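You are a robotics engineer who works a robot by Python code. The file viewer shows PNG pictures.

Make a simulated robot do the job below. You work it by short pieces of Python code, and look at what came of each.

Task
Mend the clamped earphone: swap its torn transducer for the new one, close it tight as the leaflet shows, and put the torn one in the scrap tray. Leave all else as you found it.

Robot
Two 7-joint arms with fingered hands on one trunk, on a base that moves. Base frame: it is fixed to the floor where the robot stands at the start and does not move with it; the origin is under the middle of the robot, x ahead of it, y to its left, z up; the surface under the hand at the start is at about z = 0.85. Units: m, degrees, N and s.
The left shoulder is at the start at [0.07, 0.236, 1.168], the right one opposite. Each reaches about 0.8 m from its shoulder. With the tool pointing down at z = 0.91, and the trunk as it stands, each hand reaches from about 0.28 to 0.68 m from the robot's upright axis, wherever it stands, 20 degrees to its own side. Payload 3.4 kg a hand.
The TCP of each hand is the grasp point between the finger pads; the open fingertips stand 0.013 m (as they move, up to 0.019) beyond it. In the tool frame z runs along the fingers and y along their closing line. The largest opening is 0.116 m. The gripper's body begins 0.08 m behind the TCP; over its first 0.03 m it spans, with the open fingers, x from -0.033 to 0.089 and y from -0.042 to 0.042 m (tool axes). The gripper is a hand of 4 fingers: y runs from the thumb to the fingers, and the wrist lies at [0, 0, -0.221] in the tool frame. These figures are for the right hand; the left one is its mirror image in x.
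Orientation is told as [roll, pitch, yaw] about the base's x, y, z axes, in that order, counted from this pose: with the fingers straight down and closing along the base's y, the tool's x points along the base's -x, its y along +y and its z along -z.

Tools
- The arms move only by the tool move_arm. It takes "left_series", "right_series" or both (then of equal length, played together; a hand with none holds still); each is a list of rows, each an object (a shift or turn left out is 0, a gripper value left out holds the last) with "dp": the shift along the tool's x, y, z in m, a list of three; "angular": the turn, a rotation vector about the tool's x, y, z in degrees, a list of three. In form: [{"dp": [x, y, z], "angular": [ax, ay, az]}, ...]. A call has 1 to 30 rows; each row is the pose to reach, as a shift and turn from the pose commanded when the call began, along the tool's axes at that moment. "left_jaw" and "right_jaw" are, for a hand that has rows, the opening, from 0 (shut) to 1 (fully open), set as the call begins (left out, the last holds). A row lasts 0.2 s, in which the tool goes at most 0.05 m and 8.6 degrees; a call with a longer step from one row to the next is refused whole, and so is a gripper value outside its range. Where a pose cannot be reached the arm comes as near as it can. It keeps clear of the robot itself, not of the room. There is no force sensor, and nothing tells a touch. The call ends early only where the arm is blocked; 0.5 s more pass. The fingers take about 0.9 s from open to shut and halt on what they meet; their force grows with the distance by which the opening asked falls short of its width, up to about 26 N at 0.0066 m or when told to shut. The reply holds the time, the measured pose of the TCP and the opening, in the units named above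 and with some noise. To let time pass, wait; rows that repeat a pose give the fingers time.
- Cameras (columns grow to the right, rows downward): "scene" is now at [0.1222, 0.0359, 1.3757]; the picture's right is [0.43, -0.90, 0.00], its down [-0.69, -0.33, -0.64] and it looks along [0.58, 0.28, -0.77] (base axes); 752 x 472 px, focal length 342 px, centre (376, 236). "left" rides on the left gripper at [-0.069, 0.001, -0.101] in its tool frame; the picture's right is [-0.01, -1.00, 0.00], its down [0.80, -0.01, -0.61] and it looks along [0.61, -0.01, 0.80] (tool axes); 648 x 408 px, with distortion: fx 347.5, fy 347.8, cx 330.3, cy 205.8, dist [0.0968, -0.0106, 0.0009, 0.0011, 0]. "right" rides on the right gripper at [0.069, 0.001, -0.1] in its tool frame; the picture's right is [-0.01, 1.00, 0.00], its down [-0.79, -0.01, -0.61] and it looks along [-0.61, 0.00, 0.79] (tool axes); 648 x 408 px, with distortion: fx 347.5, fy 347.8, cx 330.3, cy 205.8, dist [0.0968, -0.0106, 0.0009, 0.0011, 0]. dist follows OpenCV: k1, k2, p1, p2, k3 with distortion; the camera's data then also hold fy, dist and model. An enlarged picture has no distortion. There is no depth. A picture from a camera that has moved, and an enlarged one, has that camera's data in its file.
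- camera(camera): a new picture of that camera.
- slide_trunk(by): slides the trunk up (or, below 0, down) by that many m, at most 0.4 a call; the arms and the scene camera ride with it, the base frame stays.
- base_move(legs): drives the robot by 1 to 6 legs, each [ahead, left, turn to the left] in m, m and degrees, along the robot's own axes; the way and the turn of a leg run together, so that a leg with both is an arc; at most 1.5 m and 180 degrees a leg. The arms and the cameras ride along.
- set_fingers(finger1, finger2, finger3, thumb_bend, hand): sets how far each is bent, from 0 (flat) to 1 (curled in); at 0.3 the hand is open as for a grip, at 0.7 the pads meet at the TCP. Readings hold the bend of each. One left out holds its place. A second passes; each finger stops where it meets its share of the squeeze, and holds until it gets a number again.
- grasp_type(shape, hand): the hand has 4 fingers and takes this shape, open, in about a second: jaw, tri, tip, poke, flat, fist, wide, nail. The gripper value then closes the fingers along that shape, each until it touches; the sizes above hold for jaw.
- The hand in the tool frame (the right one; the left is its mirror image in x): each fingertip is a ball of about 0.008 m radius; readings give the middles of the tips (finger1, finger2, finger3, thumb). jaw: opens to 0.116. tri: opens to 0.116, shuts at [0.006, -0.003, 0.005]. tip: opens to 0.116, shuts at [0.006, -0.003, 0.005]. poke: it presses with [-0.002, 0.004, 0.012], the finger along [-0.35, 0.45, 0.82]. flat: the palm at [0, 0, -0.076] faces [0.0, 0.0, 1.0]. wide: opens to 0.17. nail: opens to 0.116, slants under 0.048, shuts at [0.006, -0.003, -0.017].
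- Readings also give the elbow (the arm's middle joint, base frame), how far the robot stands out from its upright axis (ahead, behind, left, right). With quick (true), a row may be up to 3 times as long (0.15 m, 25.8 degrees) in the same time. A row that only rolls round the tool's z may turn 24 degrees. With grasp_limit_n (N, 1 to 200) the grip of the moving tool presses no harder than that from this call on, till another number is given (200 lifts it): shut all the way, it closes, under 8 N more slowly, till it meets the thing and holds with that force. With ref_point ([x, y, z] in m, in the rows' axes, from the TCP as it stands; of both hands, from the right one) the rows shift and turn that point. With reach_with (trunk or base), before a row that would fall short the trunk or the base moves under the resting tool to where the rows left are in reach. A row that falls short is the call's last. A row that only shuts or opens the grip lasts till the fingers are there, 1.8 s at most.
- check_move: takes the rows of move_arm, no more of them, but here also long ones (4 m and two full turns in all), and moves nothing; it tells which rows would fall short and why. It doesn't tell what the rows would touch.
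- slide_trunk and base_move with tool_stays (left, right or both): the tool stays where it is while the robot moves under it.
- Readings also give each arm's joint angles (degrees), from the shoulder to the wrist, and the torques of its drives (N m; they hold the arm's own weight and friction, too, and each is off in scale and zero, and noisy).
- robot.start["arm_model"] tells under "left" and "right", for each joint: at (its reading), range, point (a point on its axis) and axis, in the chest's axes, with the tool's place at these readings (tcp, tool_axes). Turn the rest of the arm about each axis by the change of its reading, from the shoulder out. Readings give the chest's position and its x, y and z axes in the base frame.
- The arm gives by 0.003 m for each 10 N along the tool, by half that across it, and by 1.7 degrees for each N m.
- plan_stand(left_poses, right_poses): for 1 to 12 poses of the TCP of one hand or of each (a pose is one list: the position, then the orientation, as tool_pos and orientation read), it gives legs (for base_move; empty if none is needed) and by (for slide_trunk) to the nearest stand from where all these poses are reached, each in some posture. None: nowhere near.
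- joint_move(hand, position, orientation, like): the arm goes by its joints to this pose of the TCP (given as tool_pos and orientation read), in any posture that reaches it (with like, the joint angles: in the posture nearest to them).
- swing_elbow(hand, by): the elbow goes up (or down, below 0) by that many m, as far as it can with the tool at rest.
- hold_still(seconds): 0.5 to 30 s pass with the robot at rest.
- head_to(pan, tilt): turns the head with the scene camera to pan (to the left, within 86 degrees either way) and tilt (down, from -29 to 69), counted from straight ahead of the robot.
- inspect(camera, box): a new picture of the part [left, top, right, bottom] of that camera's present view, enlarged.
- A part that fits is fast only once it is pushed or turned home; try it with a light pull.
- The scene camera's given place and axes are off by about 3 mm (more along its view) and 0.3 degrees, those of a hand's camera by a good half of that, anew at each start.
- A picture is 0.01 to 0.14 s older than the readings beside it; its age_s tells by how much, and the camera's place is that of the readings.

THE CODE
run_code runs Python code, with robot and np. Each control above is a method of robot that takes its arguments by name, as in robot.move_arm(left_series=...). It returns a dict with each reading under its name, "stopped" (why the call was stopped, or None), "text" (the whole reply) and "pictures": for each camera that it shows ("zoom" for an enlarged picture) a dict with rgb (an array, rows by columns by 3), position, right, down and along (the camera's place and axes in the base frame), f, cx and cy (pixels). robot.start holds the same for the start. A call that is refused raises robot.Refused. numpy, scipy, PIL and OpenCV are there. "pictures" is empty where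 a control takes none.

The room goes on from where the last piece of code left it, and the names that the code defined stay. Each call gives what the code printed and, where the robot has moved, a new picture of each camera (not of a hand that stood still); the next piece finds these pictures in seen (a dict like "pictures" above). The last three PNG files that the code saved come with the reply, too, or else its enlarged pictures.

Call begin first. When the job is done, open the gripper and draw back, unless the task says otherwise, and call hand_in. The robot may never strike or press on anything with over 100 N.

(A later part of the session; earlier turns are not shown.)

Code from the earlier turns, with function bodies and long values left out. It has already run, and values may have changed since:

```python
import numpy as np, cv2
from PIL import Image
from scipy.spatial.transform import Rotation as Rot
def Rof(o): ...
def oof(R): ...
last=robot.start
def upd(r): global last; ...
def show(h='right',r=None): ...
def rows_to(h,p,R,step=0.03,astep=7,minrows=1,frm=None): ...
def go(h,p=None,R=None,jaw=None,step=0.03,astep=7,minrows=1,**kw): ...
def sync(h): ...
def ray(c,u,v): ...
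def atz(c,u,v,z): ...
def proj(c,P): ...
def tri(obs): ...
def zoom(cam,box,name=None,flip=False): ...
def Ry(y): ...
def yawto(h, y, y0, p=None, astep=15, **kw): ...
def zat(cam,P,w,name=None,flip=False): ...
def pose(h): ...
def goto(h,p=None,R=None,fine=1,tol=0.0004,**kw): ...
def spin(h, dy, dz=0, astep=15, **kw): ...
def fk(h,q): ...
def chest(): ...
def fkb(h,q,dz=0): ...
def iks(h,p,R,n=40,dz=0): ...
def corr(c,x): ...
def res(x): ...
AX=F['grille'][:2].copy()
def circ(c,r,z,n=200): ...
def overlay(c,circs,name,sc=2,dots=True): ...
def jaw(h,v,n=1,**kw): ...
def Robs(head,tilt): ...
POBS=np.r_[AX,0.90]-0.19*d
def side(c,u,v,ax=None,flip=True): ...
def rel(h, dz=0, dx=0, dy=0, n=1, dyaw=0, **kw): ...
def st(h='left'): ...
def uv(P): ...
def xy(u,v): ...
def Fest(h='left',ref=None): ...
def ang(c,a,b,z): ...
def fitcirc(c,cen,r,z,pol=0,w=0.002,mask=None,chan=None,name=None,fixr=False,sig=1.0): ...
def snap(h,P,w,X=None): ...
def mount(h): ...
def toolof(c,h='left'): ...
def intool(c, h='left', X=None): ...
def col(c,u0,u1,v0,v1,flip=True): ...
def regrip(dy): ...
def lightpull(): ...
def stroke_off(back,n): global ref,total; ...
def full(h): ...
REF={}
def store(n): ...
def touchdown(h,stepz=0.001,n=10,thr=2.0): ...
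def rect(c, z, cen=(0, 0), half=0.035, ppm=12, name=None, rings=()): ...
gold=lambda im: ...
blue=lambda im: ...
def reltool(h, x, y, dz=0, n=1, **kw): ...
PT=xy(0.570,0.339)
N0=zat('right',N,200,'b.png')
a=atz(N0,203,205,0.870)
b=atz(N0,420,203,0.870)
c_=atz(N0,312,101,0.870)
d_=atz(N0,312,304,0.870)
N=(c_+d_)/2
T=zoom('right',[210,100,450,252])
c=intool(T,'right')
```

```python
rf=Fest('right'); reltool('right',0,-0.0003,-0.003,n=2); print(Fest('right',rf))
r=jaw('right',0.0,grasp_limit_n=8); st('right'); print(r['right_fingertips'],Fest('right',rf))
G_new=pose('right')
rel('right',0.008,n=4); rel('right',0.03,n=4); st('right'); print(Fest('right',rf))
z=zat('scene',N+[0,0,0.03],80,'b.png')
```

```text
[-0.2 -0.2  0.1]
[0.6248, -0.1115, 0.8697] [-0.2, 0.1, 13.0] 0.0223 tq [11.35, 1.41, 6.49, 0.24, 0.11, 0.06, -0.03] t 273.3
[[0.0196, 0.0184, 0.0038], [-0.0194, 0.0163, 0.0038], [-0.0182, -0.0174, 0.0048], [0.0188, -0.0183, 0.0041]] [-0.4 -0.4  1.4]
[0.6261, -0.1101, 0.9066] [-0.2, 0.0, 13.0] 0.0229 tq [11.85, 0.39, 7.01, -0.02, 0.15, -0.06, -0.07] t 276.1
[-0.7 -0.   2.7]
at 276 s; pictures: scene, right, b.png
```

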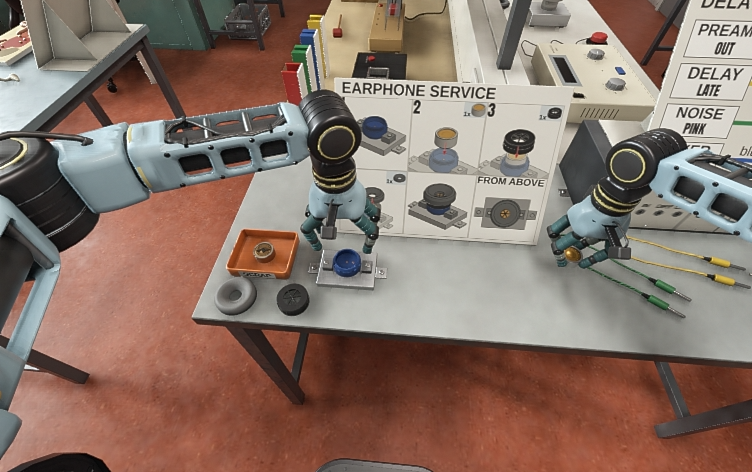

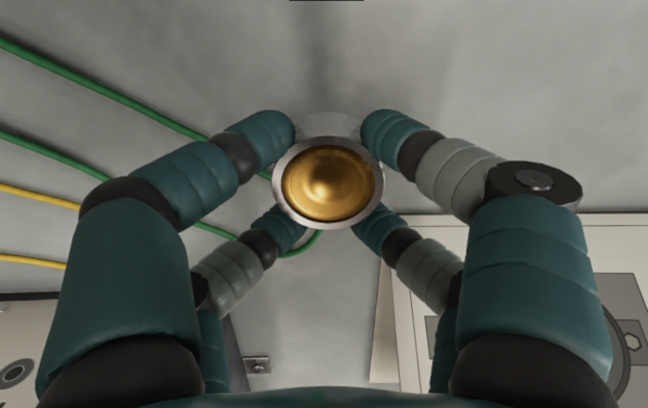

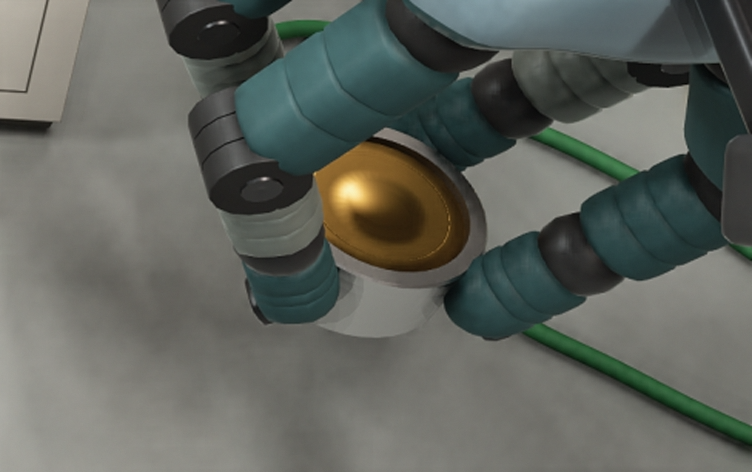

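```python
goto('left',[*xy(0.53,0.29),0.97],Ry(-167),fine=0)
PN=xy(0.525,0.025)
goto('right',[*xy(0.54,-0.2),0.92],Ry(13),fine=0,step=0.02)
goto('right',[*PN,0.91],Ry(13),fine=0,step=0.02)
goto('right',[*PN,0.877],Ry(13),fine=0,step=0.008); st('right')
print(touchdown('right',n=12,thr=1.5))
```

```text
[0.5086, 0.1413, 0.8768] [-0.3, 0.1, 13.4] 0.0222 tq [12.7, -0.01, 6.72, 0.5, 0.2, -0.05, -0.03] t 285.3
[0.5081, 0.1408, 0.8747] [-0.1  0.5 -1.4]
[0.5078, 0.1408, 0.8729] [-0.   0.8 -1.8]
True
at 287 s; pictures: scene, right, left
```

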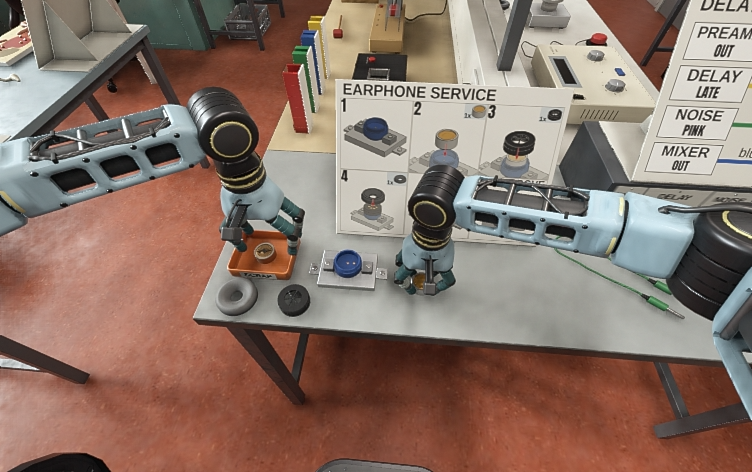

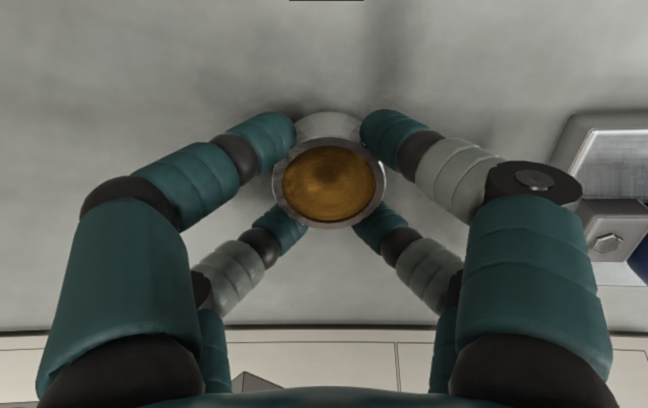

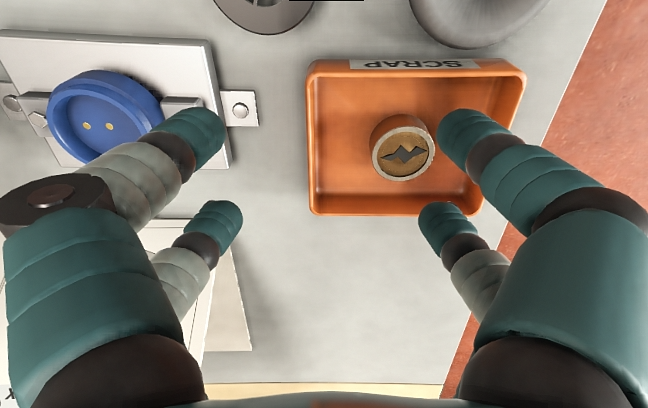

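```python
print(touchdown('right',n=7,thr=2.0))
```

```text
[0.5076, 0.1408, 0.8736] [ 0.  -0.6  1. ]
[0.5084, 0.1409, 0.8728] [ 0.  -0.4  0.9]
[0.5079, 0.1402, 0.872] [-0.  -0.2  1.3]
[0.5062, 0.1412, 0.8709] [ 0.4 -0.2 -0.3]
[0.5067, 0.141, 0.8696] [-0.1 -0.1  0.5]
[0.5085, 0.1424, 0.8684] [ 0.1 -0.4  0.6]
[0.5085, 0.1428, 0.8679] [-0.3  0.3 -2.7]
True
at 293 s; pictures: scene, right
```

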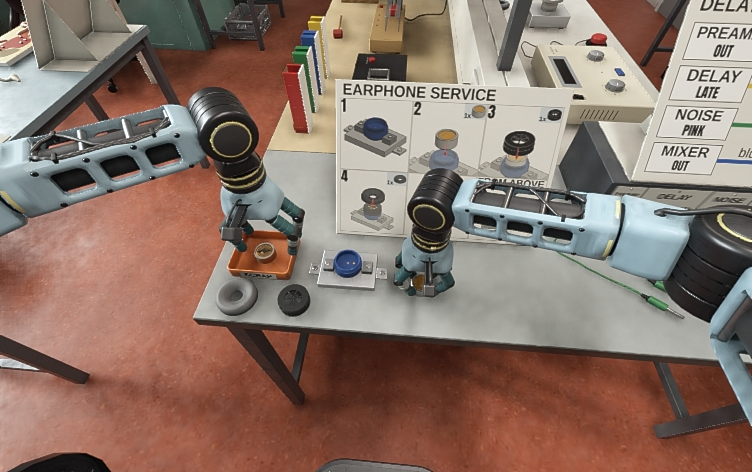

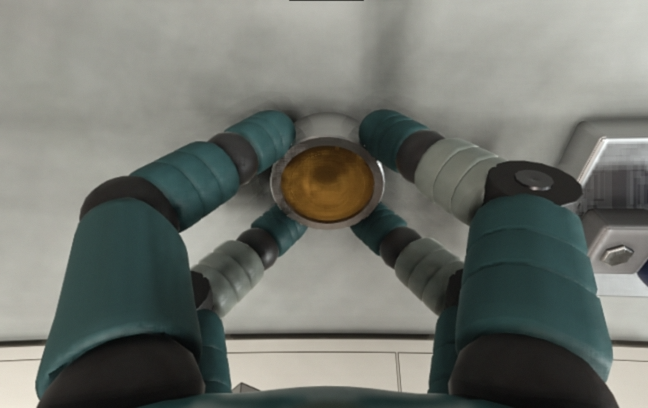

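```python
rel('right',0.0005); jaw('right',0.38,n=2); PN=np.array([0.508,0.1418])
rel('right',0.04,n=5); goto('right',[*PN,0.96],Ry(13),fine=0,jaw=1.0)
goto('right',[0.52,-0.08,0.99],Ry(13),fine=0)
goto('left',[*PN,0.96],Ry(-167),fine=0,jaw=0.42)
goto('left',[*PN,0.91],Ry(-167),fine=0,step=0.015)
goto('left',[*PN,0.885],Ry(-167),fine=0,step=0.008); st()
T=zoom('left',[210,80,450,232]); c=intool(T)
rect(c,0.869-0.885,name='a.png',rings=(0.020,0.0166))
```

```text
[0.5085, 0.1422, 0.8878] [0.1, 0.0, -166.9] 0.0476 tq [11.17, -2.11, 6.35, 0.93, -0.09, 0.05, -0.07] t 305.6
at 306 s; pictures: scene, right, left, a.png
```

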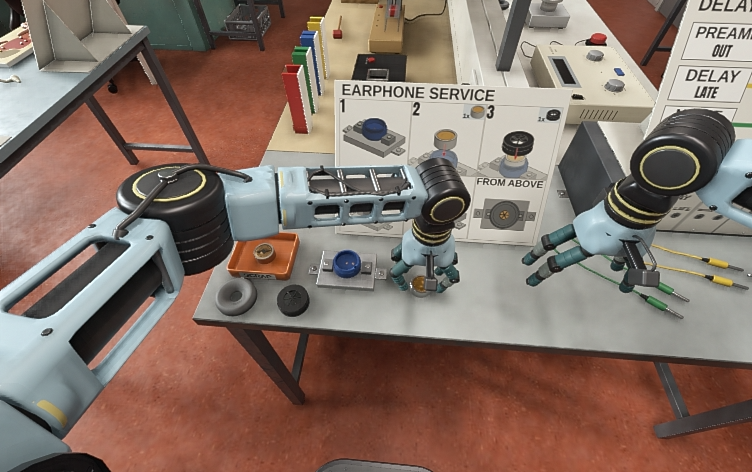

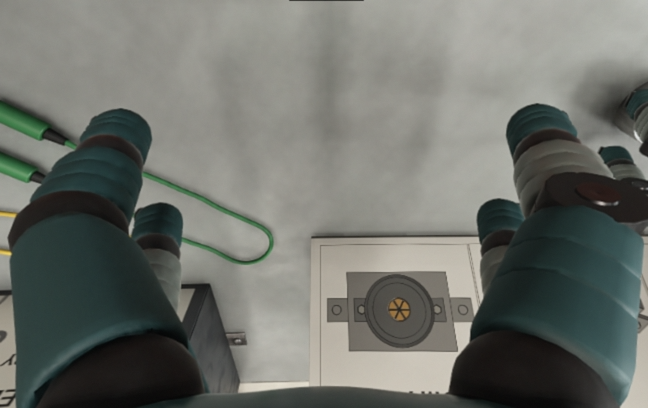

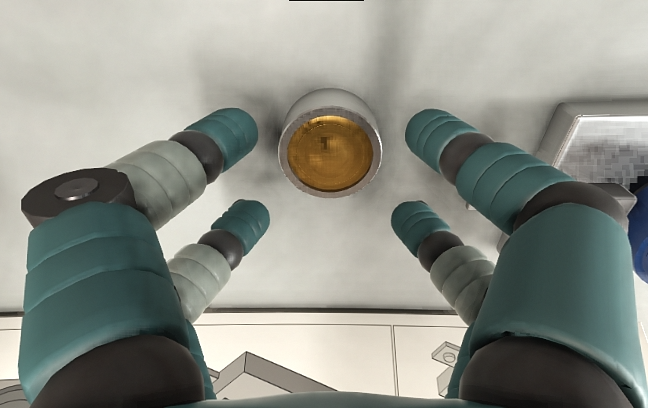

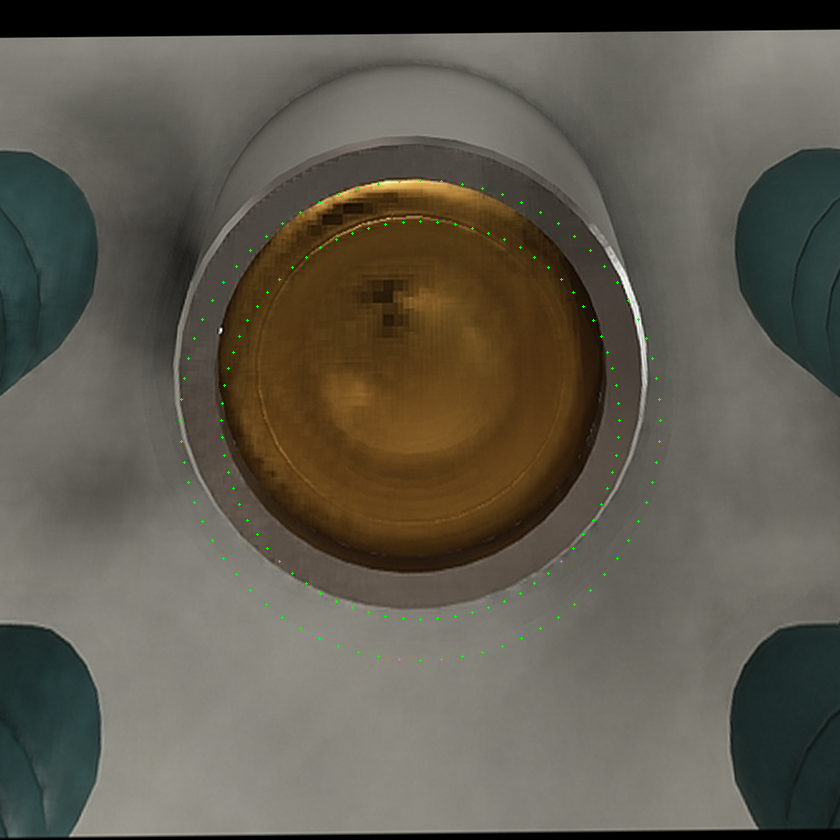

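```python
reltool('left',0.0038,0.0005,-0.004,n=2); reltool('left',0,0,-0.0093,n=3); st()
T=zoom('left',[210,100,450,252]); c=intool(T)
rect(c,-0.0042,name='a.png',rings=(0.020,0.0166))
```

```text
[0.505, 0.1408, 0.8738] [0.0, 0.0, -166.9] 0.0476 tq [11.05, -1.89, 6.34, 1.17, -0.1, 0.05, -0.05] t 307.3
at 307 s; pictures: scene, left, a.png
```

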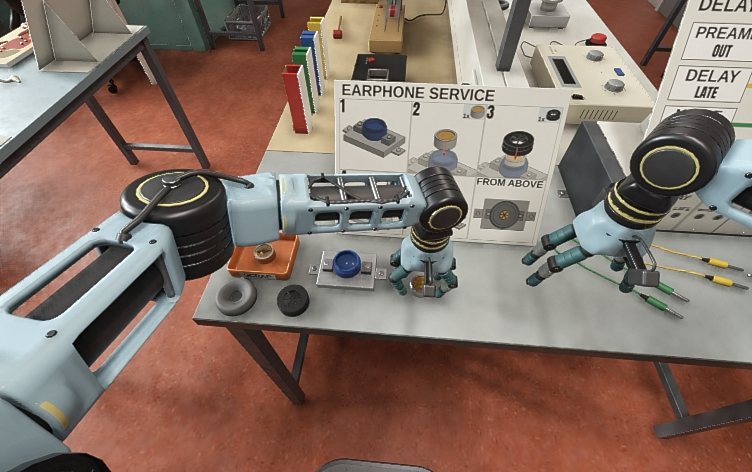

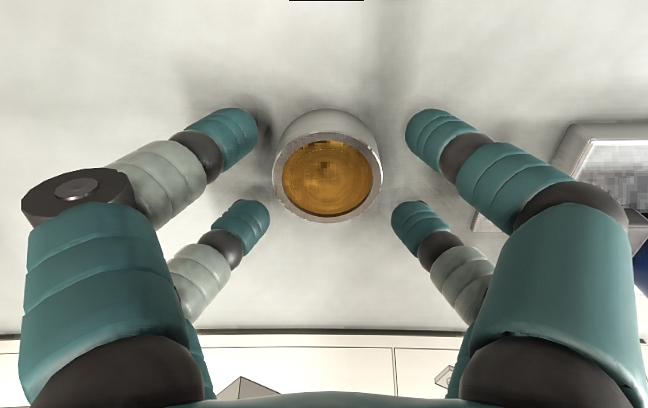

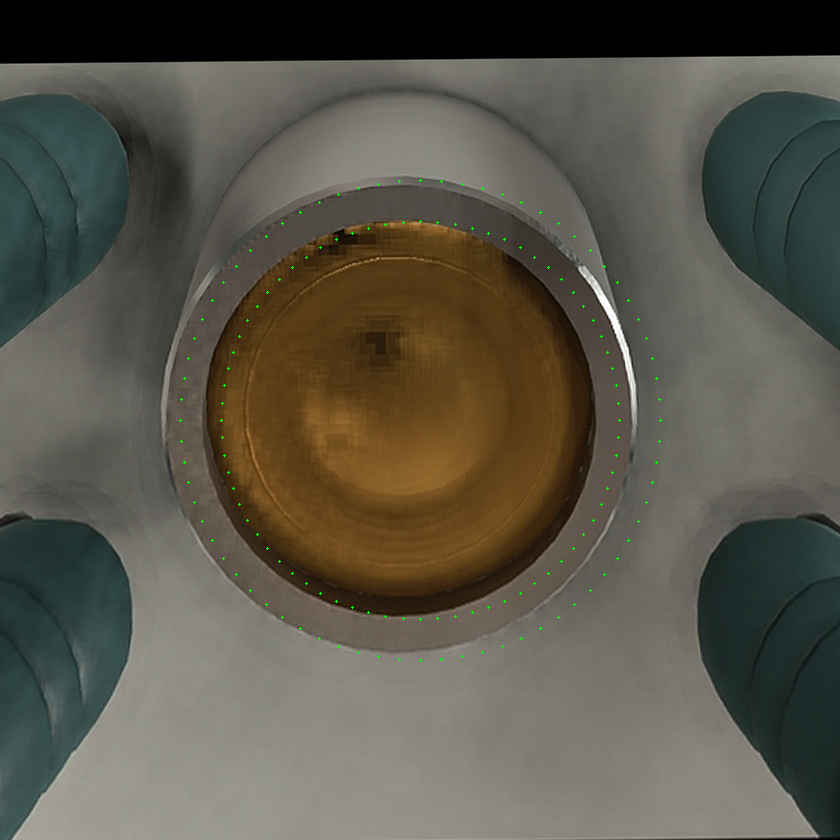

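```python
reltool('left',0.0006,0.0011,-0.0008,n=1); ref=Fest()
r=jaw('left',0.0,grasp_limit_n=8); st(); print(r['left_fingertips'],Fest(ref=ref))
rel('left',0.008,n=4); rel('left',0.05,n=5); st(); print(last['left_fingertips'])
T=zoom('left',[210,100,450,252]); c=intool(T)
rect(c,-0.0045,name='a.png',rings=(0.020,0.0166))
```

```text
[0.5053, 0.14, 0.8717] [0.1, 0.0, -167.0] 0.0203 tq [11.47, -1.84, 6.82, 1.4, -0.02, -0.01, -0.05] t 309.5
[[-0.019, 0.0185, 0.0042], [0.019, 0.017, 0.0049], [0.0188, -0.0175, 0.0039], [-0.0188, -0.0169, 0.004]] [-0.4  0.4  1.6]
[0.5043, 0.1405, 0.9306] [0.1, 0.0, -166.9] 0.0207 tq [12.07, -1.74, 7.46, 0.86, 0.05, -0.07, -0.05] t 312.2
[[-0.019, 0.0185, 0.0042], [0.0187, 0.0165, 0.0043], [0.0188, -0.0175, 0.0039], [-0.0188, -0.0169, 0.004]]
at 312 s; pictures: scene, left, a.png
```

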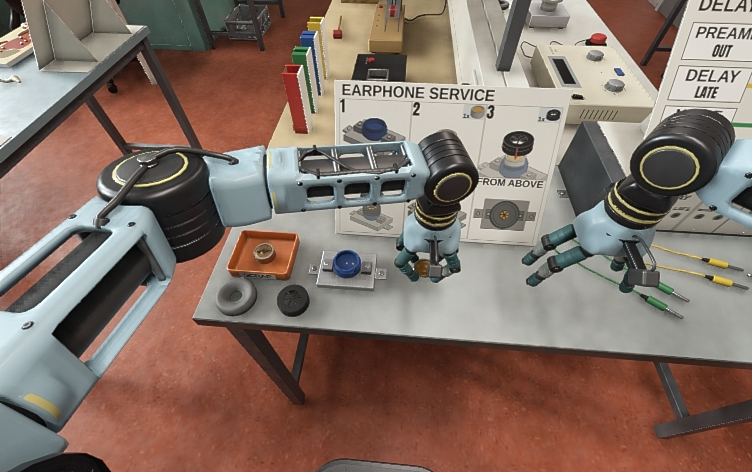

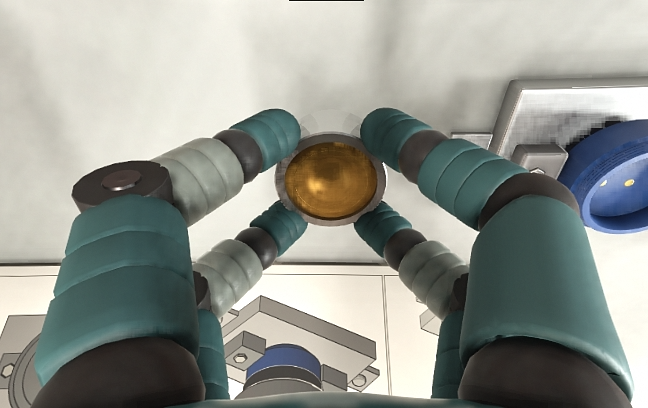

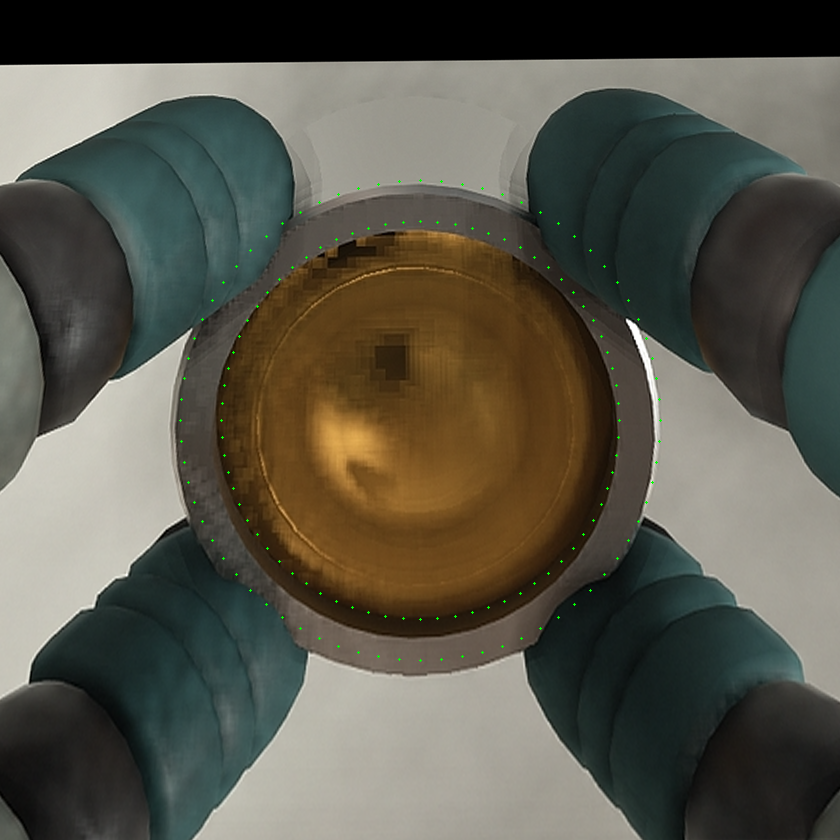

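```python
goto('left',[*PN,0.96],Ry(-167),fine=0,step=0.015)
goto('left',[*AX,0.99],Ry(-167),fine=0,step=0.015)
goto('right',[0.47,0.02,1.0],Robs(80,42),fine=0)
goto('right',POBS,Robs(80,42),fine=0); show('right')
Rt=Rot.from_rotvec(-22*np.array([np.cos(np.radians(-10)),np.sin(np.radians(-10)),0]),degrees=True).as_matrix()@Ry(-167)
print(Rt[:,2])
chk=robot.check_move(left_series=rows_to('left',[*AX,0.99],Rt,astep=3,frm=pose('left')));print(chk['text'])
goto('left',[*AX,0.99],Rt,fine=0,astep=3); st()
z=zat('right',np.r_[AX,0.972],110,'a.png',True)
```

```text
right [0.468, 0.0962, 0.9008] [0.0, -41.8, 79.8] open 0.1151 q [62.4, 63.3, -93.5, 123.3, 67.0, -32.2, -95.3] t 321.7
[-0.06504975 -0.36891548 -0.92718385]
every row is in reach
left fingertips at the last pose, as now bent (base frame): [[0.486, 0.263, 0.994], [0.522, 0.271, 0.988], [0.514, 0.302, 0.977], [0.477, 0.295, 0.982]]
[0.4994, 0.285, 0.9881] [20.4, -8.2, -168.5] 0.0206 tq [11.17, -0.01, 7.53, 1.1, 0.26, 0.17, -0.06] t 324.9
at 325 s; pictures: scene, right, left, a.png
```

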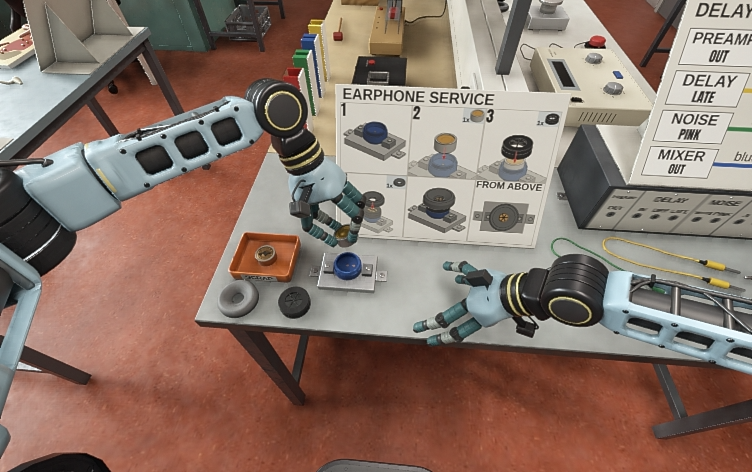

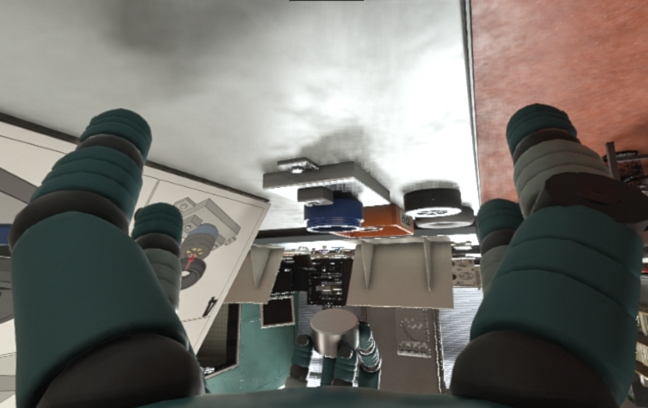

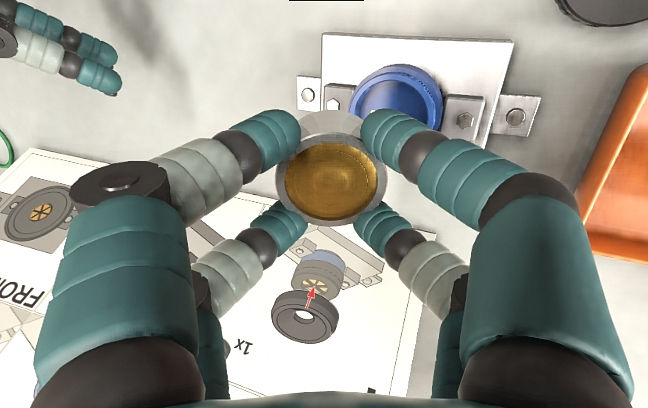

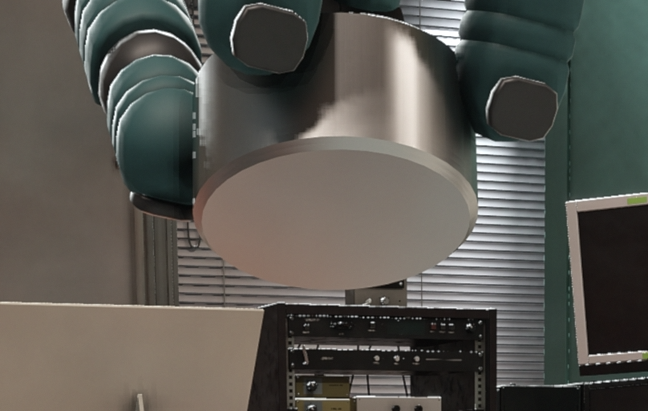

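```python
goto('left',[*AX,0.985],Ry(-167),fine=0,astep=3)
goto('left',[*AX,0.94],Ry(-167),fine=0,step=0.012)
goto('left',[*AX,0.919],Ry(-167),fine=0,step=0.006); st()
def views(zrim,name='a.png',sname='b.png',rings=(0.0208,0.0242)):
    T=zoom('left',[210,50,450,240]); c=intool(T)
    rect(c,zrim,name=name,rings=rings)
    B=zoom('right',[275,190,395,266],sname,True); return T,B
T,B=views(0.8915-0.919)
```

```text
[0.4982, 0.2859, 0.9181] [0.4, 0.2, -166.9] 0.0209 tq [11.4, 0.66, 7.36, 1.38, -0.02, 0.02, -0.05] t 330.2
at 330 s; pictures: scene, left, a.png, b.png
```

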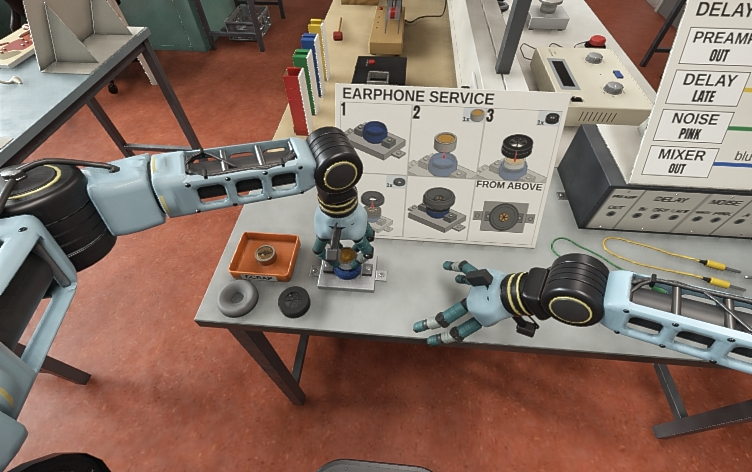

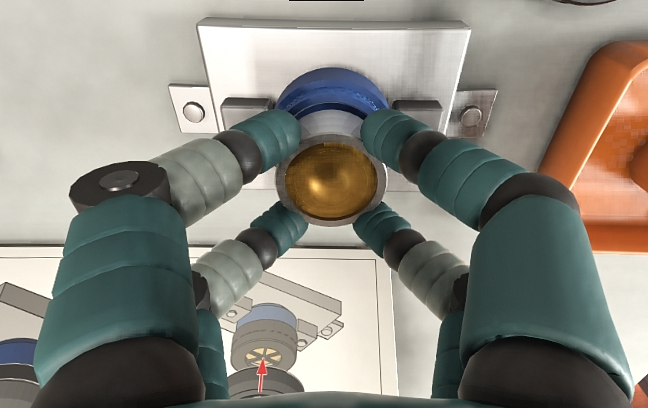

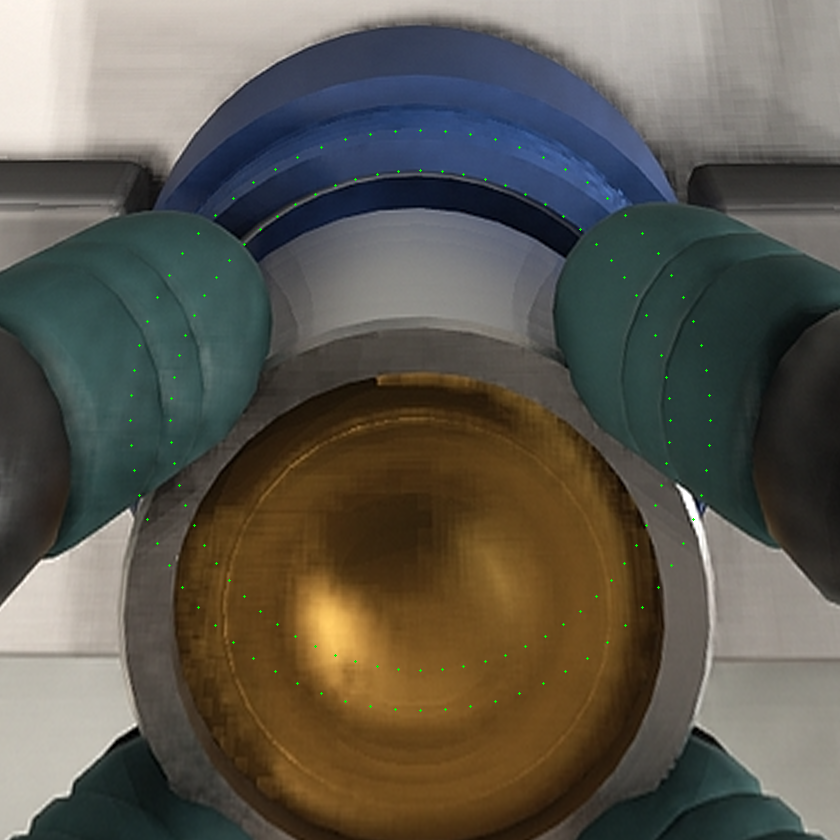

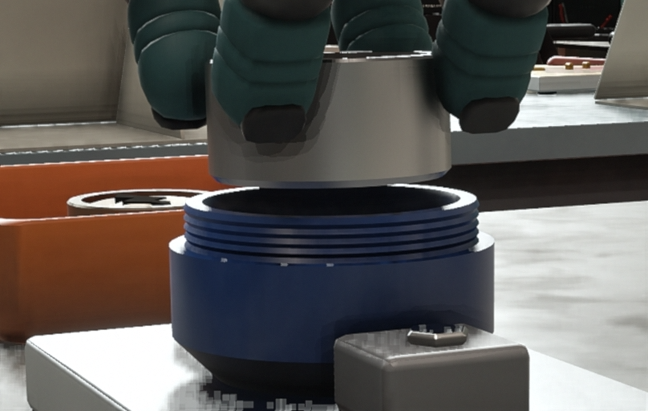

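```python
reltool('left',-0.0003,-0.0002,-0.001); ref=Fest()
for i in range(6):
    rel('left',-0.0015,n=2); f=Fest(ref=ref); print(last['left_tool_pos'],f)
    if f[2]<-2.5: break
T,B=views(0.8915-0.909)
```

```text
[0.4991, 0.2873, 0.9161] [-0.1 -0.3  0.4]
[0.4985, 0.286, 0.9143] [-0.2 -0.5  0.5]
[0.4992, 0.2869, 0.9107] [-0.1 -0.   0.2]
[0.4982, 0.286, 0.9117] [-0.1 -0.4  0.4]
[0.4984, 0.2864, 0.9101] [-0.1 -0.1  0.6]
[0.4993, 0.286, 0.9073] [-0.1 -0.2  0.7]
at 338 s; pictures: scene, left, a.png, b.png
```

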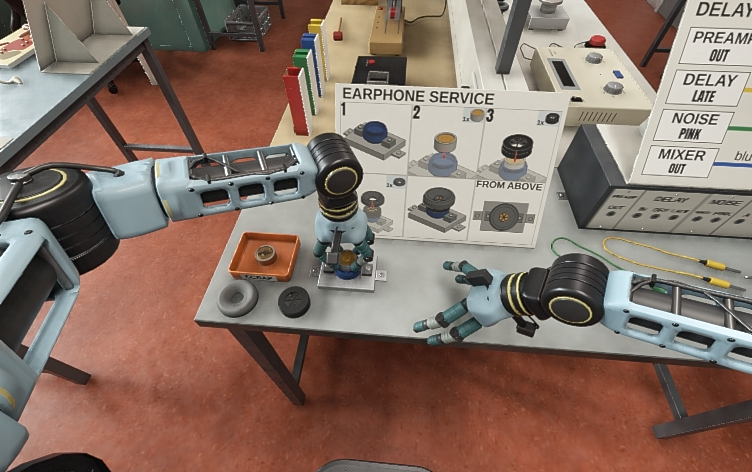

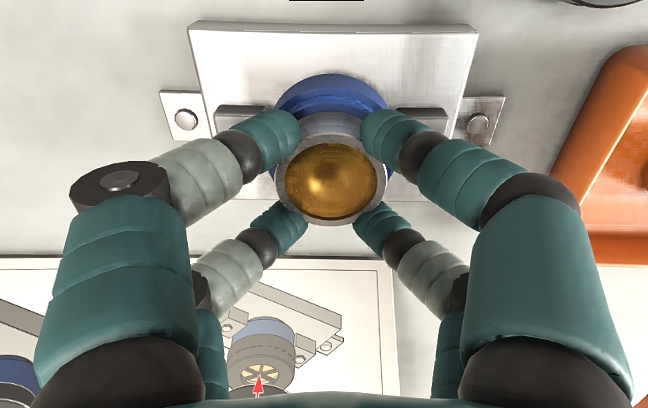

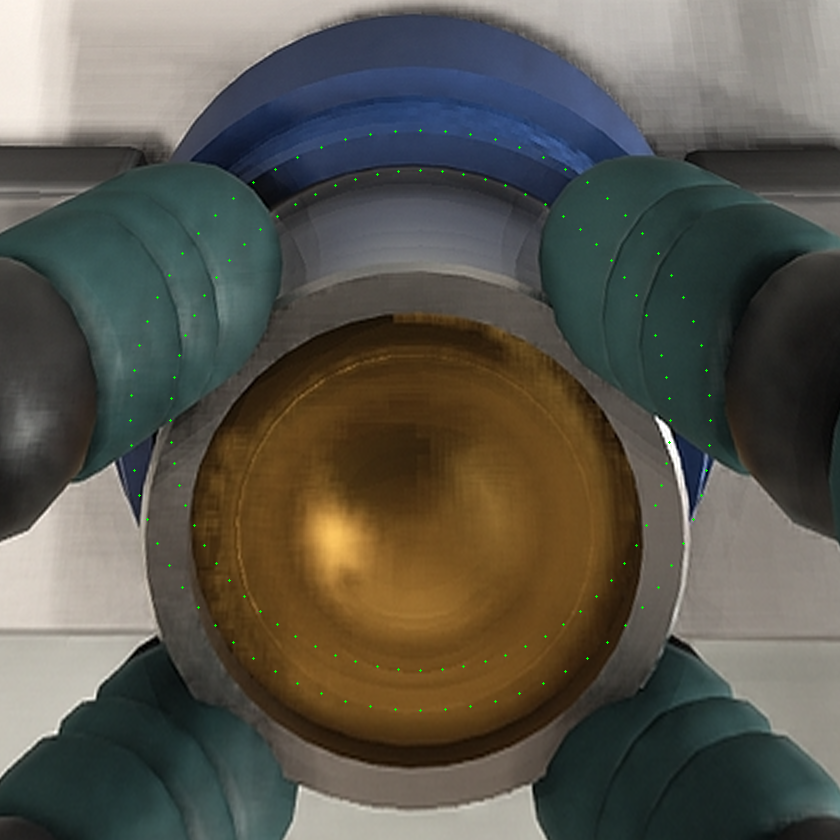

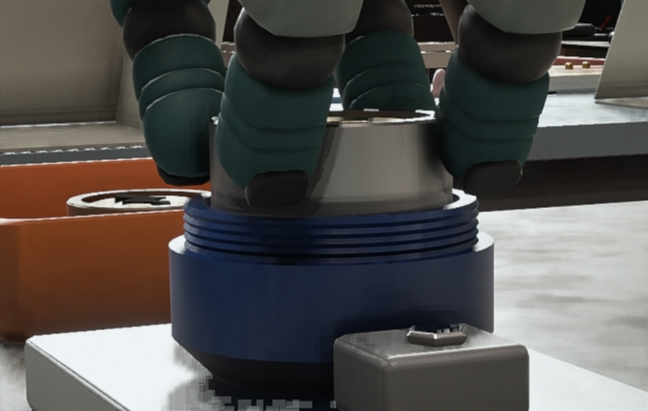

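```python
for i in range(8):
    rel('left',-0.001,n=1); f=Fest(ref=ref); print(last['left_tool_pos'],f)
    if f[2]<-2.0: break
Ba=zoom('right',[275,190,395,266])
jaw('left',0.36,n=2); rel('left',0.025,n=5); st()
Bb=zoom('right',[275,190,395,266])
Image.fromarray(np.hstack([Ba['rgb'][::-1,::-1],Bb['rgb'][::-1,::-1]])).save('b.png')
T=zat('left',np.r_[AX,0.90],220,'a.png')
```

```text
[0.4991, 0.2863, 0.9065] [-0.1 -0.8  0.1]
[0.4991, 0.2864, 0.9063] [-0.5  0.3 -1.1]
[0.4986, 0.2864, 0.9062] [-1.6 -0.3 -4. ]
[0.4991, 0.2854, 0.9291] [0.5, 0.2, -166.9] 0.0436 tq [11.83, 0.1, 7.42, 1.04, 0.02, -0.07, -0.06] t 343.2
at 343 s; pictures: scene, left, b.png, a.png
```

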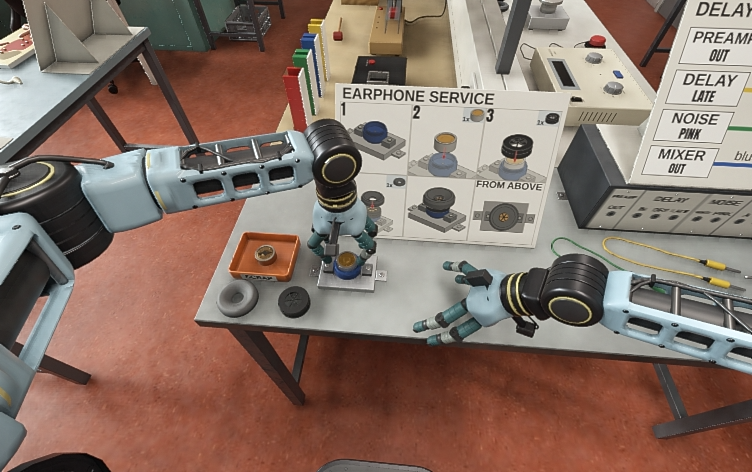

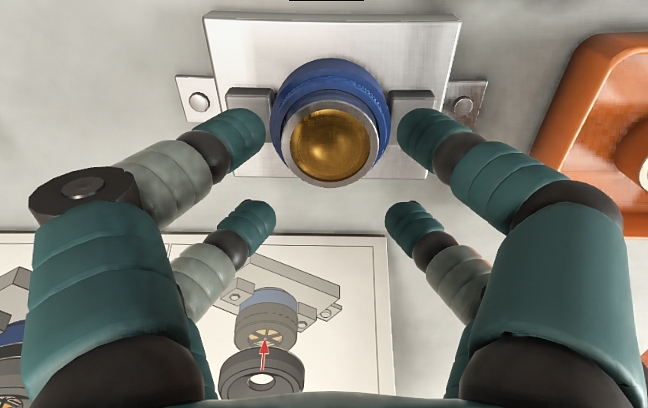

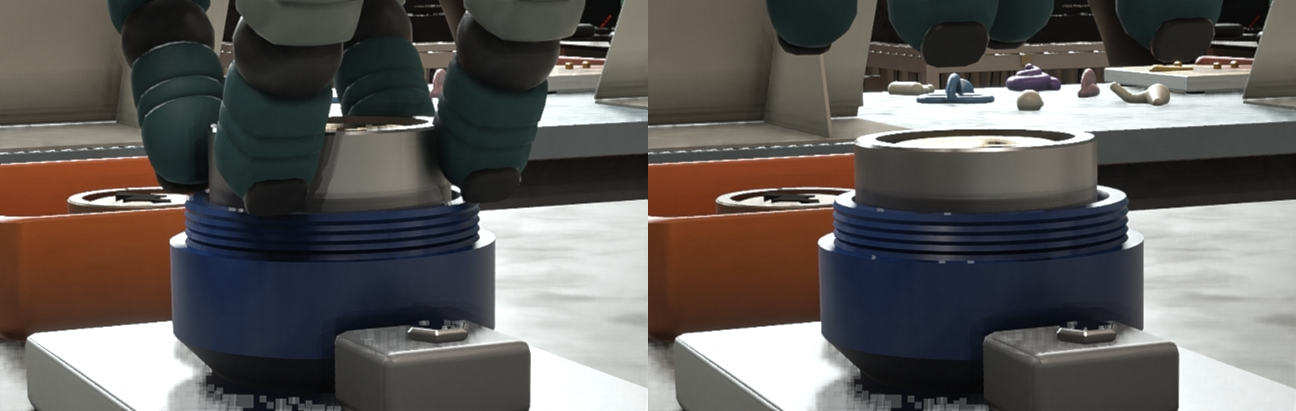

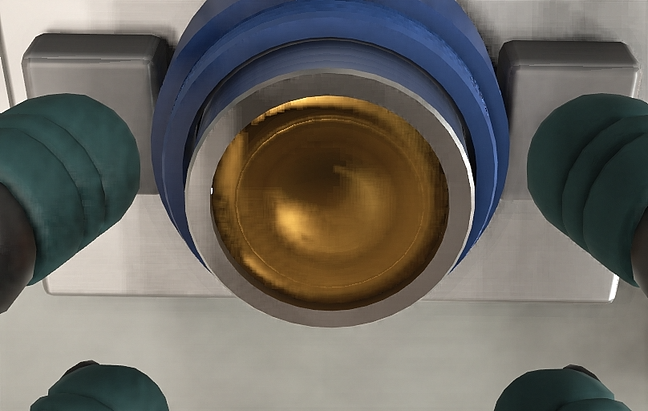

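```python
rel('left',0.02,n=2)
pk=REF['capTable']['pose'][0]
goto('left',[pk[0],pk[1],0.95],Ry(-167),fine=0,jaw=0.56,step=0.02)
goto('left',[pk[0],pk[1],0.90],Ry(-167),fine=0,step=0.015)
goto('left',[pk[0],pk[1],0.882],Ry(-167),fine=0,step=0.008); st()
T=zoom('left',[140,0,520,240]); 
a=rect(intool(T),0.8692-0.882,rings=(0.0281,0.016),half=0.04,ppm=8)
T0c=REF['cap0']['full']; 
b=rect(intool(T0c),0.0038,rings=(0.0281,0.016),half=0.04,ppm=8)
Image.fromarray(np.hstack([a,b])).save('a.png')
```

```text
[0.4064, 0.3588, 0.8821] [-0.5, 0.3, -166.9] 0.0634 tq [8.57, 0.63, 6.38, 1.4, -0.1, 0.05, -0.07] t 348.5
at 349 s; pictures: scene, left, a.png
```

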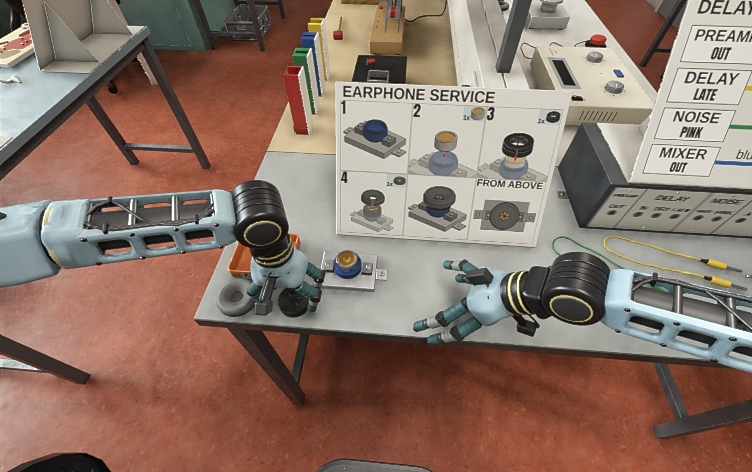

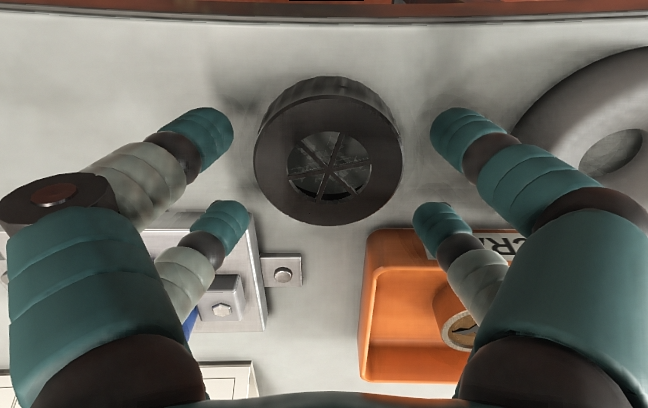

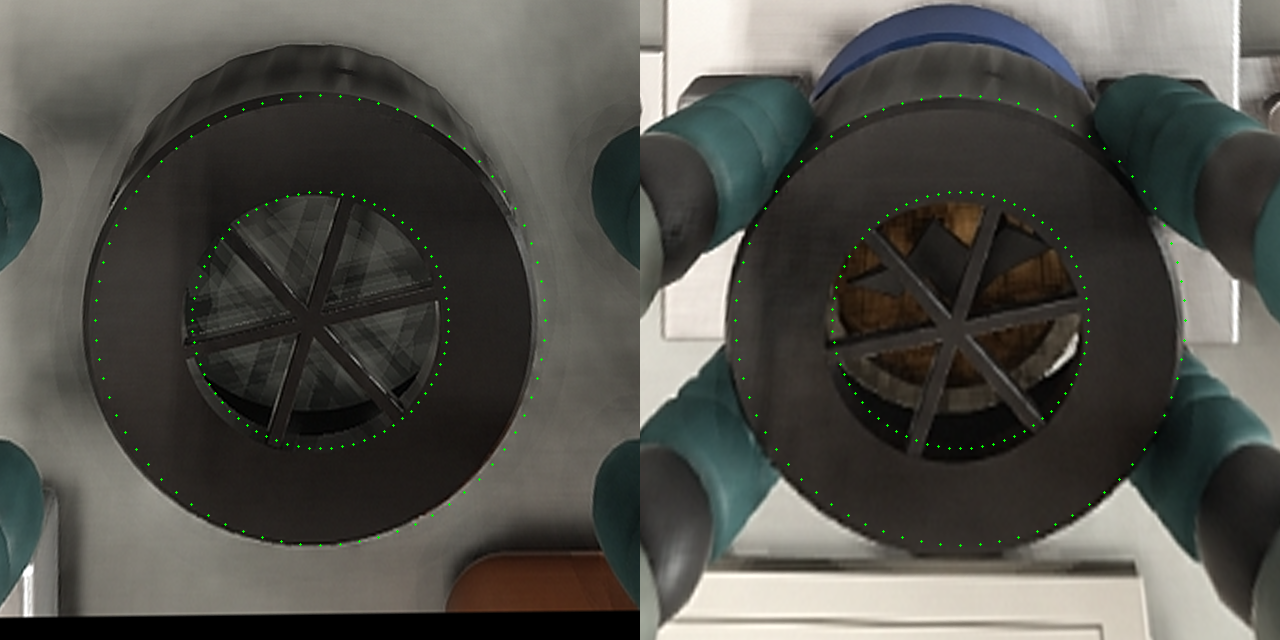

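```python
def shift(h,p,step=0.02,**kw):
    d=np.array(p,float)-pose(h)[0];n=max(1,int(np.ceil(np.linalg.norm(d)/step)))
    return rel(h,dz=d[2],dx=d[0],dy=d[1],n=n,**kw)
ref=Fest()
reltool('left',0.0006,0.0005,-0.012,n=3); print(last['left_tool_pos'],Fest(ref=ref))
reltool('left',0,0,-0.0043,n=3); print(last['left_tool_pos'],Fest(ref=ref))
a=rect(intool(full('left')),0.0028,rings=(0.0281,0.016),half=0.04,ppm=8)
r=jaw('left',0.0,grasp_limit_n=15); st(); print(r['left_fingertips'],Fest(ref=ref))
rel('left',0.008,n=4); rel('left',0.035,n=4); st()
b=rect(intool(full('left')),0.0028,rings=(0.0281,0.016),half=0.04,ppm=8)
Image.fromarray(np.hstack([a,b])).save('a.png')
```

```text
[0.4047, 0.3571, 0.8694] [-0.2  0.2  0.2]
[0.4036, 0.3578, 0.8653] [-0.1  0.1 -0.2]
[0.4038, 0.3578, 0.8652] [-0.5, 0.3, -166.9] 0.0406 tq [8.91, 1.13, 6.49, 1.71, -0.04, -0.03, -0.04] t 352.2
[[-0.0188, 0.0269, 0.004], [0.0186, 0.029, 0.004], [0.019, -0.0275, 0.0036], [-0.0194, -0.0272, 0.0038]] [-0.6  0.3  1.4]
[0.4052, 0.3586, 0.9084] [-0.5, 0.4, -166.9] 0.0406 tq [9.41, 0.53, 6.95, 1.35, 0.04, -0.08, -0.06] t 354.7
at 355 s; pictures: scene, left, a.png
```

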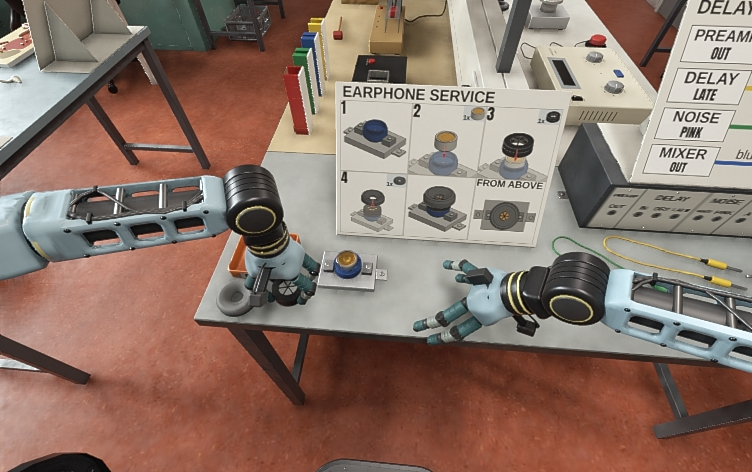

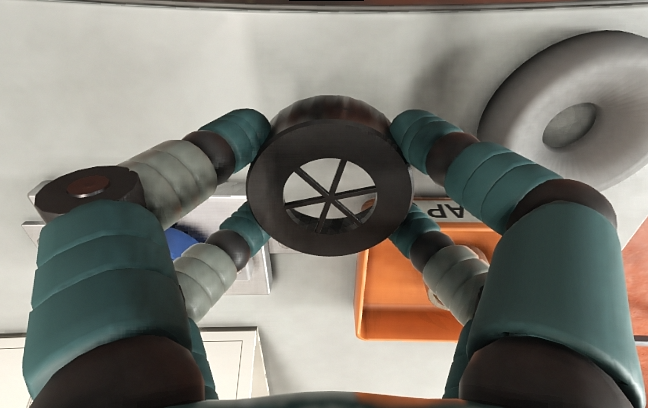

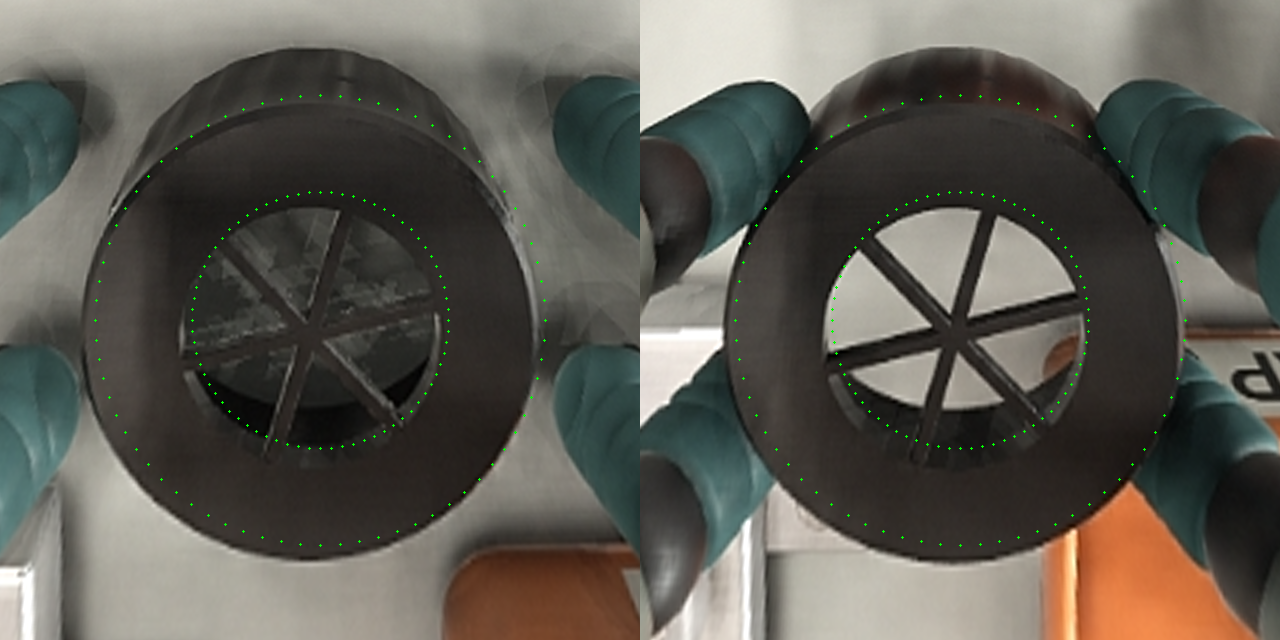

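```python
rel('left',0.035,n=3)
shift('left',[*AX,0.943]); st()
shift('left',[*AX,0.922],step=0.006); st()
def cmp(n,name='a.png'):
    z=zoom('left',[140,0,520,240]); s=zoom('right',[250,170,410,271])
    Image.fromarray(np.vstack([np.hstack([z['rgb'],REF[n]['z']['rgb']]),np.hstack([s['rgb'][::-1,::-1],REF[n]['side']['rgb'][::-1,::-1]])])).save(name); return z,s
z,s=cmp('cap14')
```

```text
[0.5001, 0.282, 0.9417] [-0.6, 0.2, -166.9] 0.0403 tq [11.69, -0.29, 7.42, 1.18, -0.09, 0.04, -0.01] t 357.6
[0.4993, 0.2874, 0.9224] [-0.5, 0.3, -166.9] 0.0403 tq [11.03, -0.63, 7.09, 0.92, -0.09, 0.04, -0.07] t 359.0
at 359 s; pictures: scene, left, a.png
```

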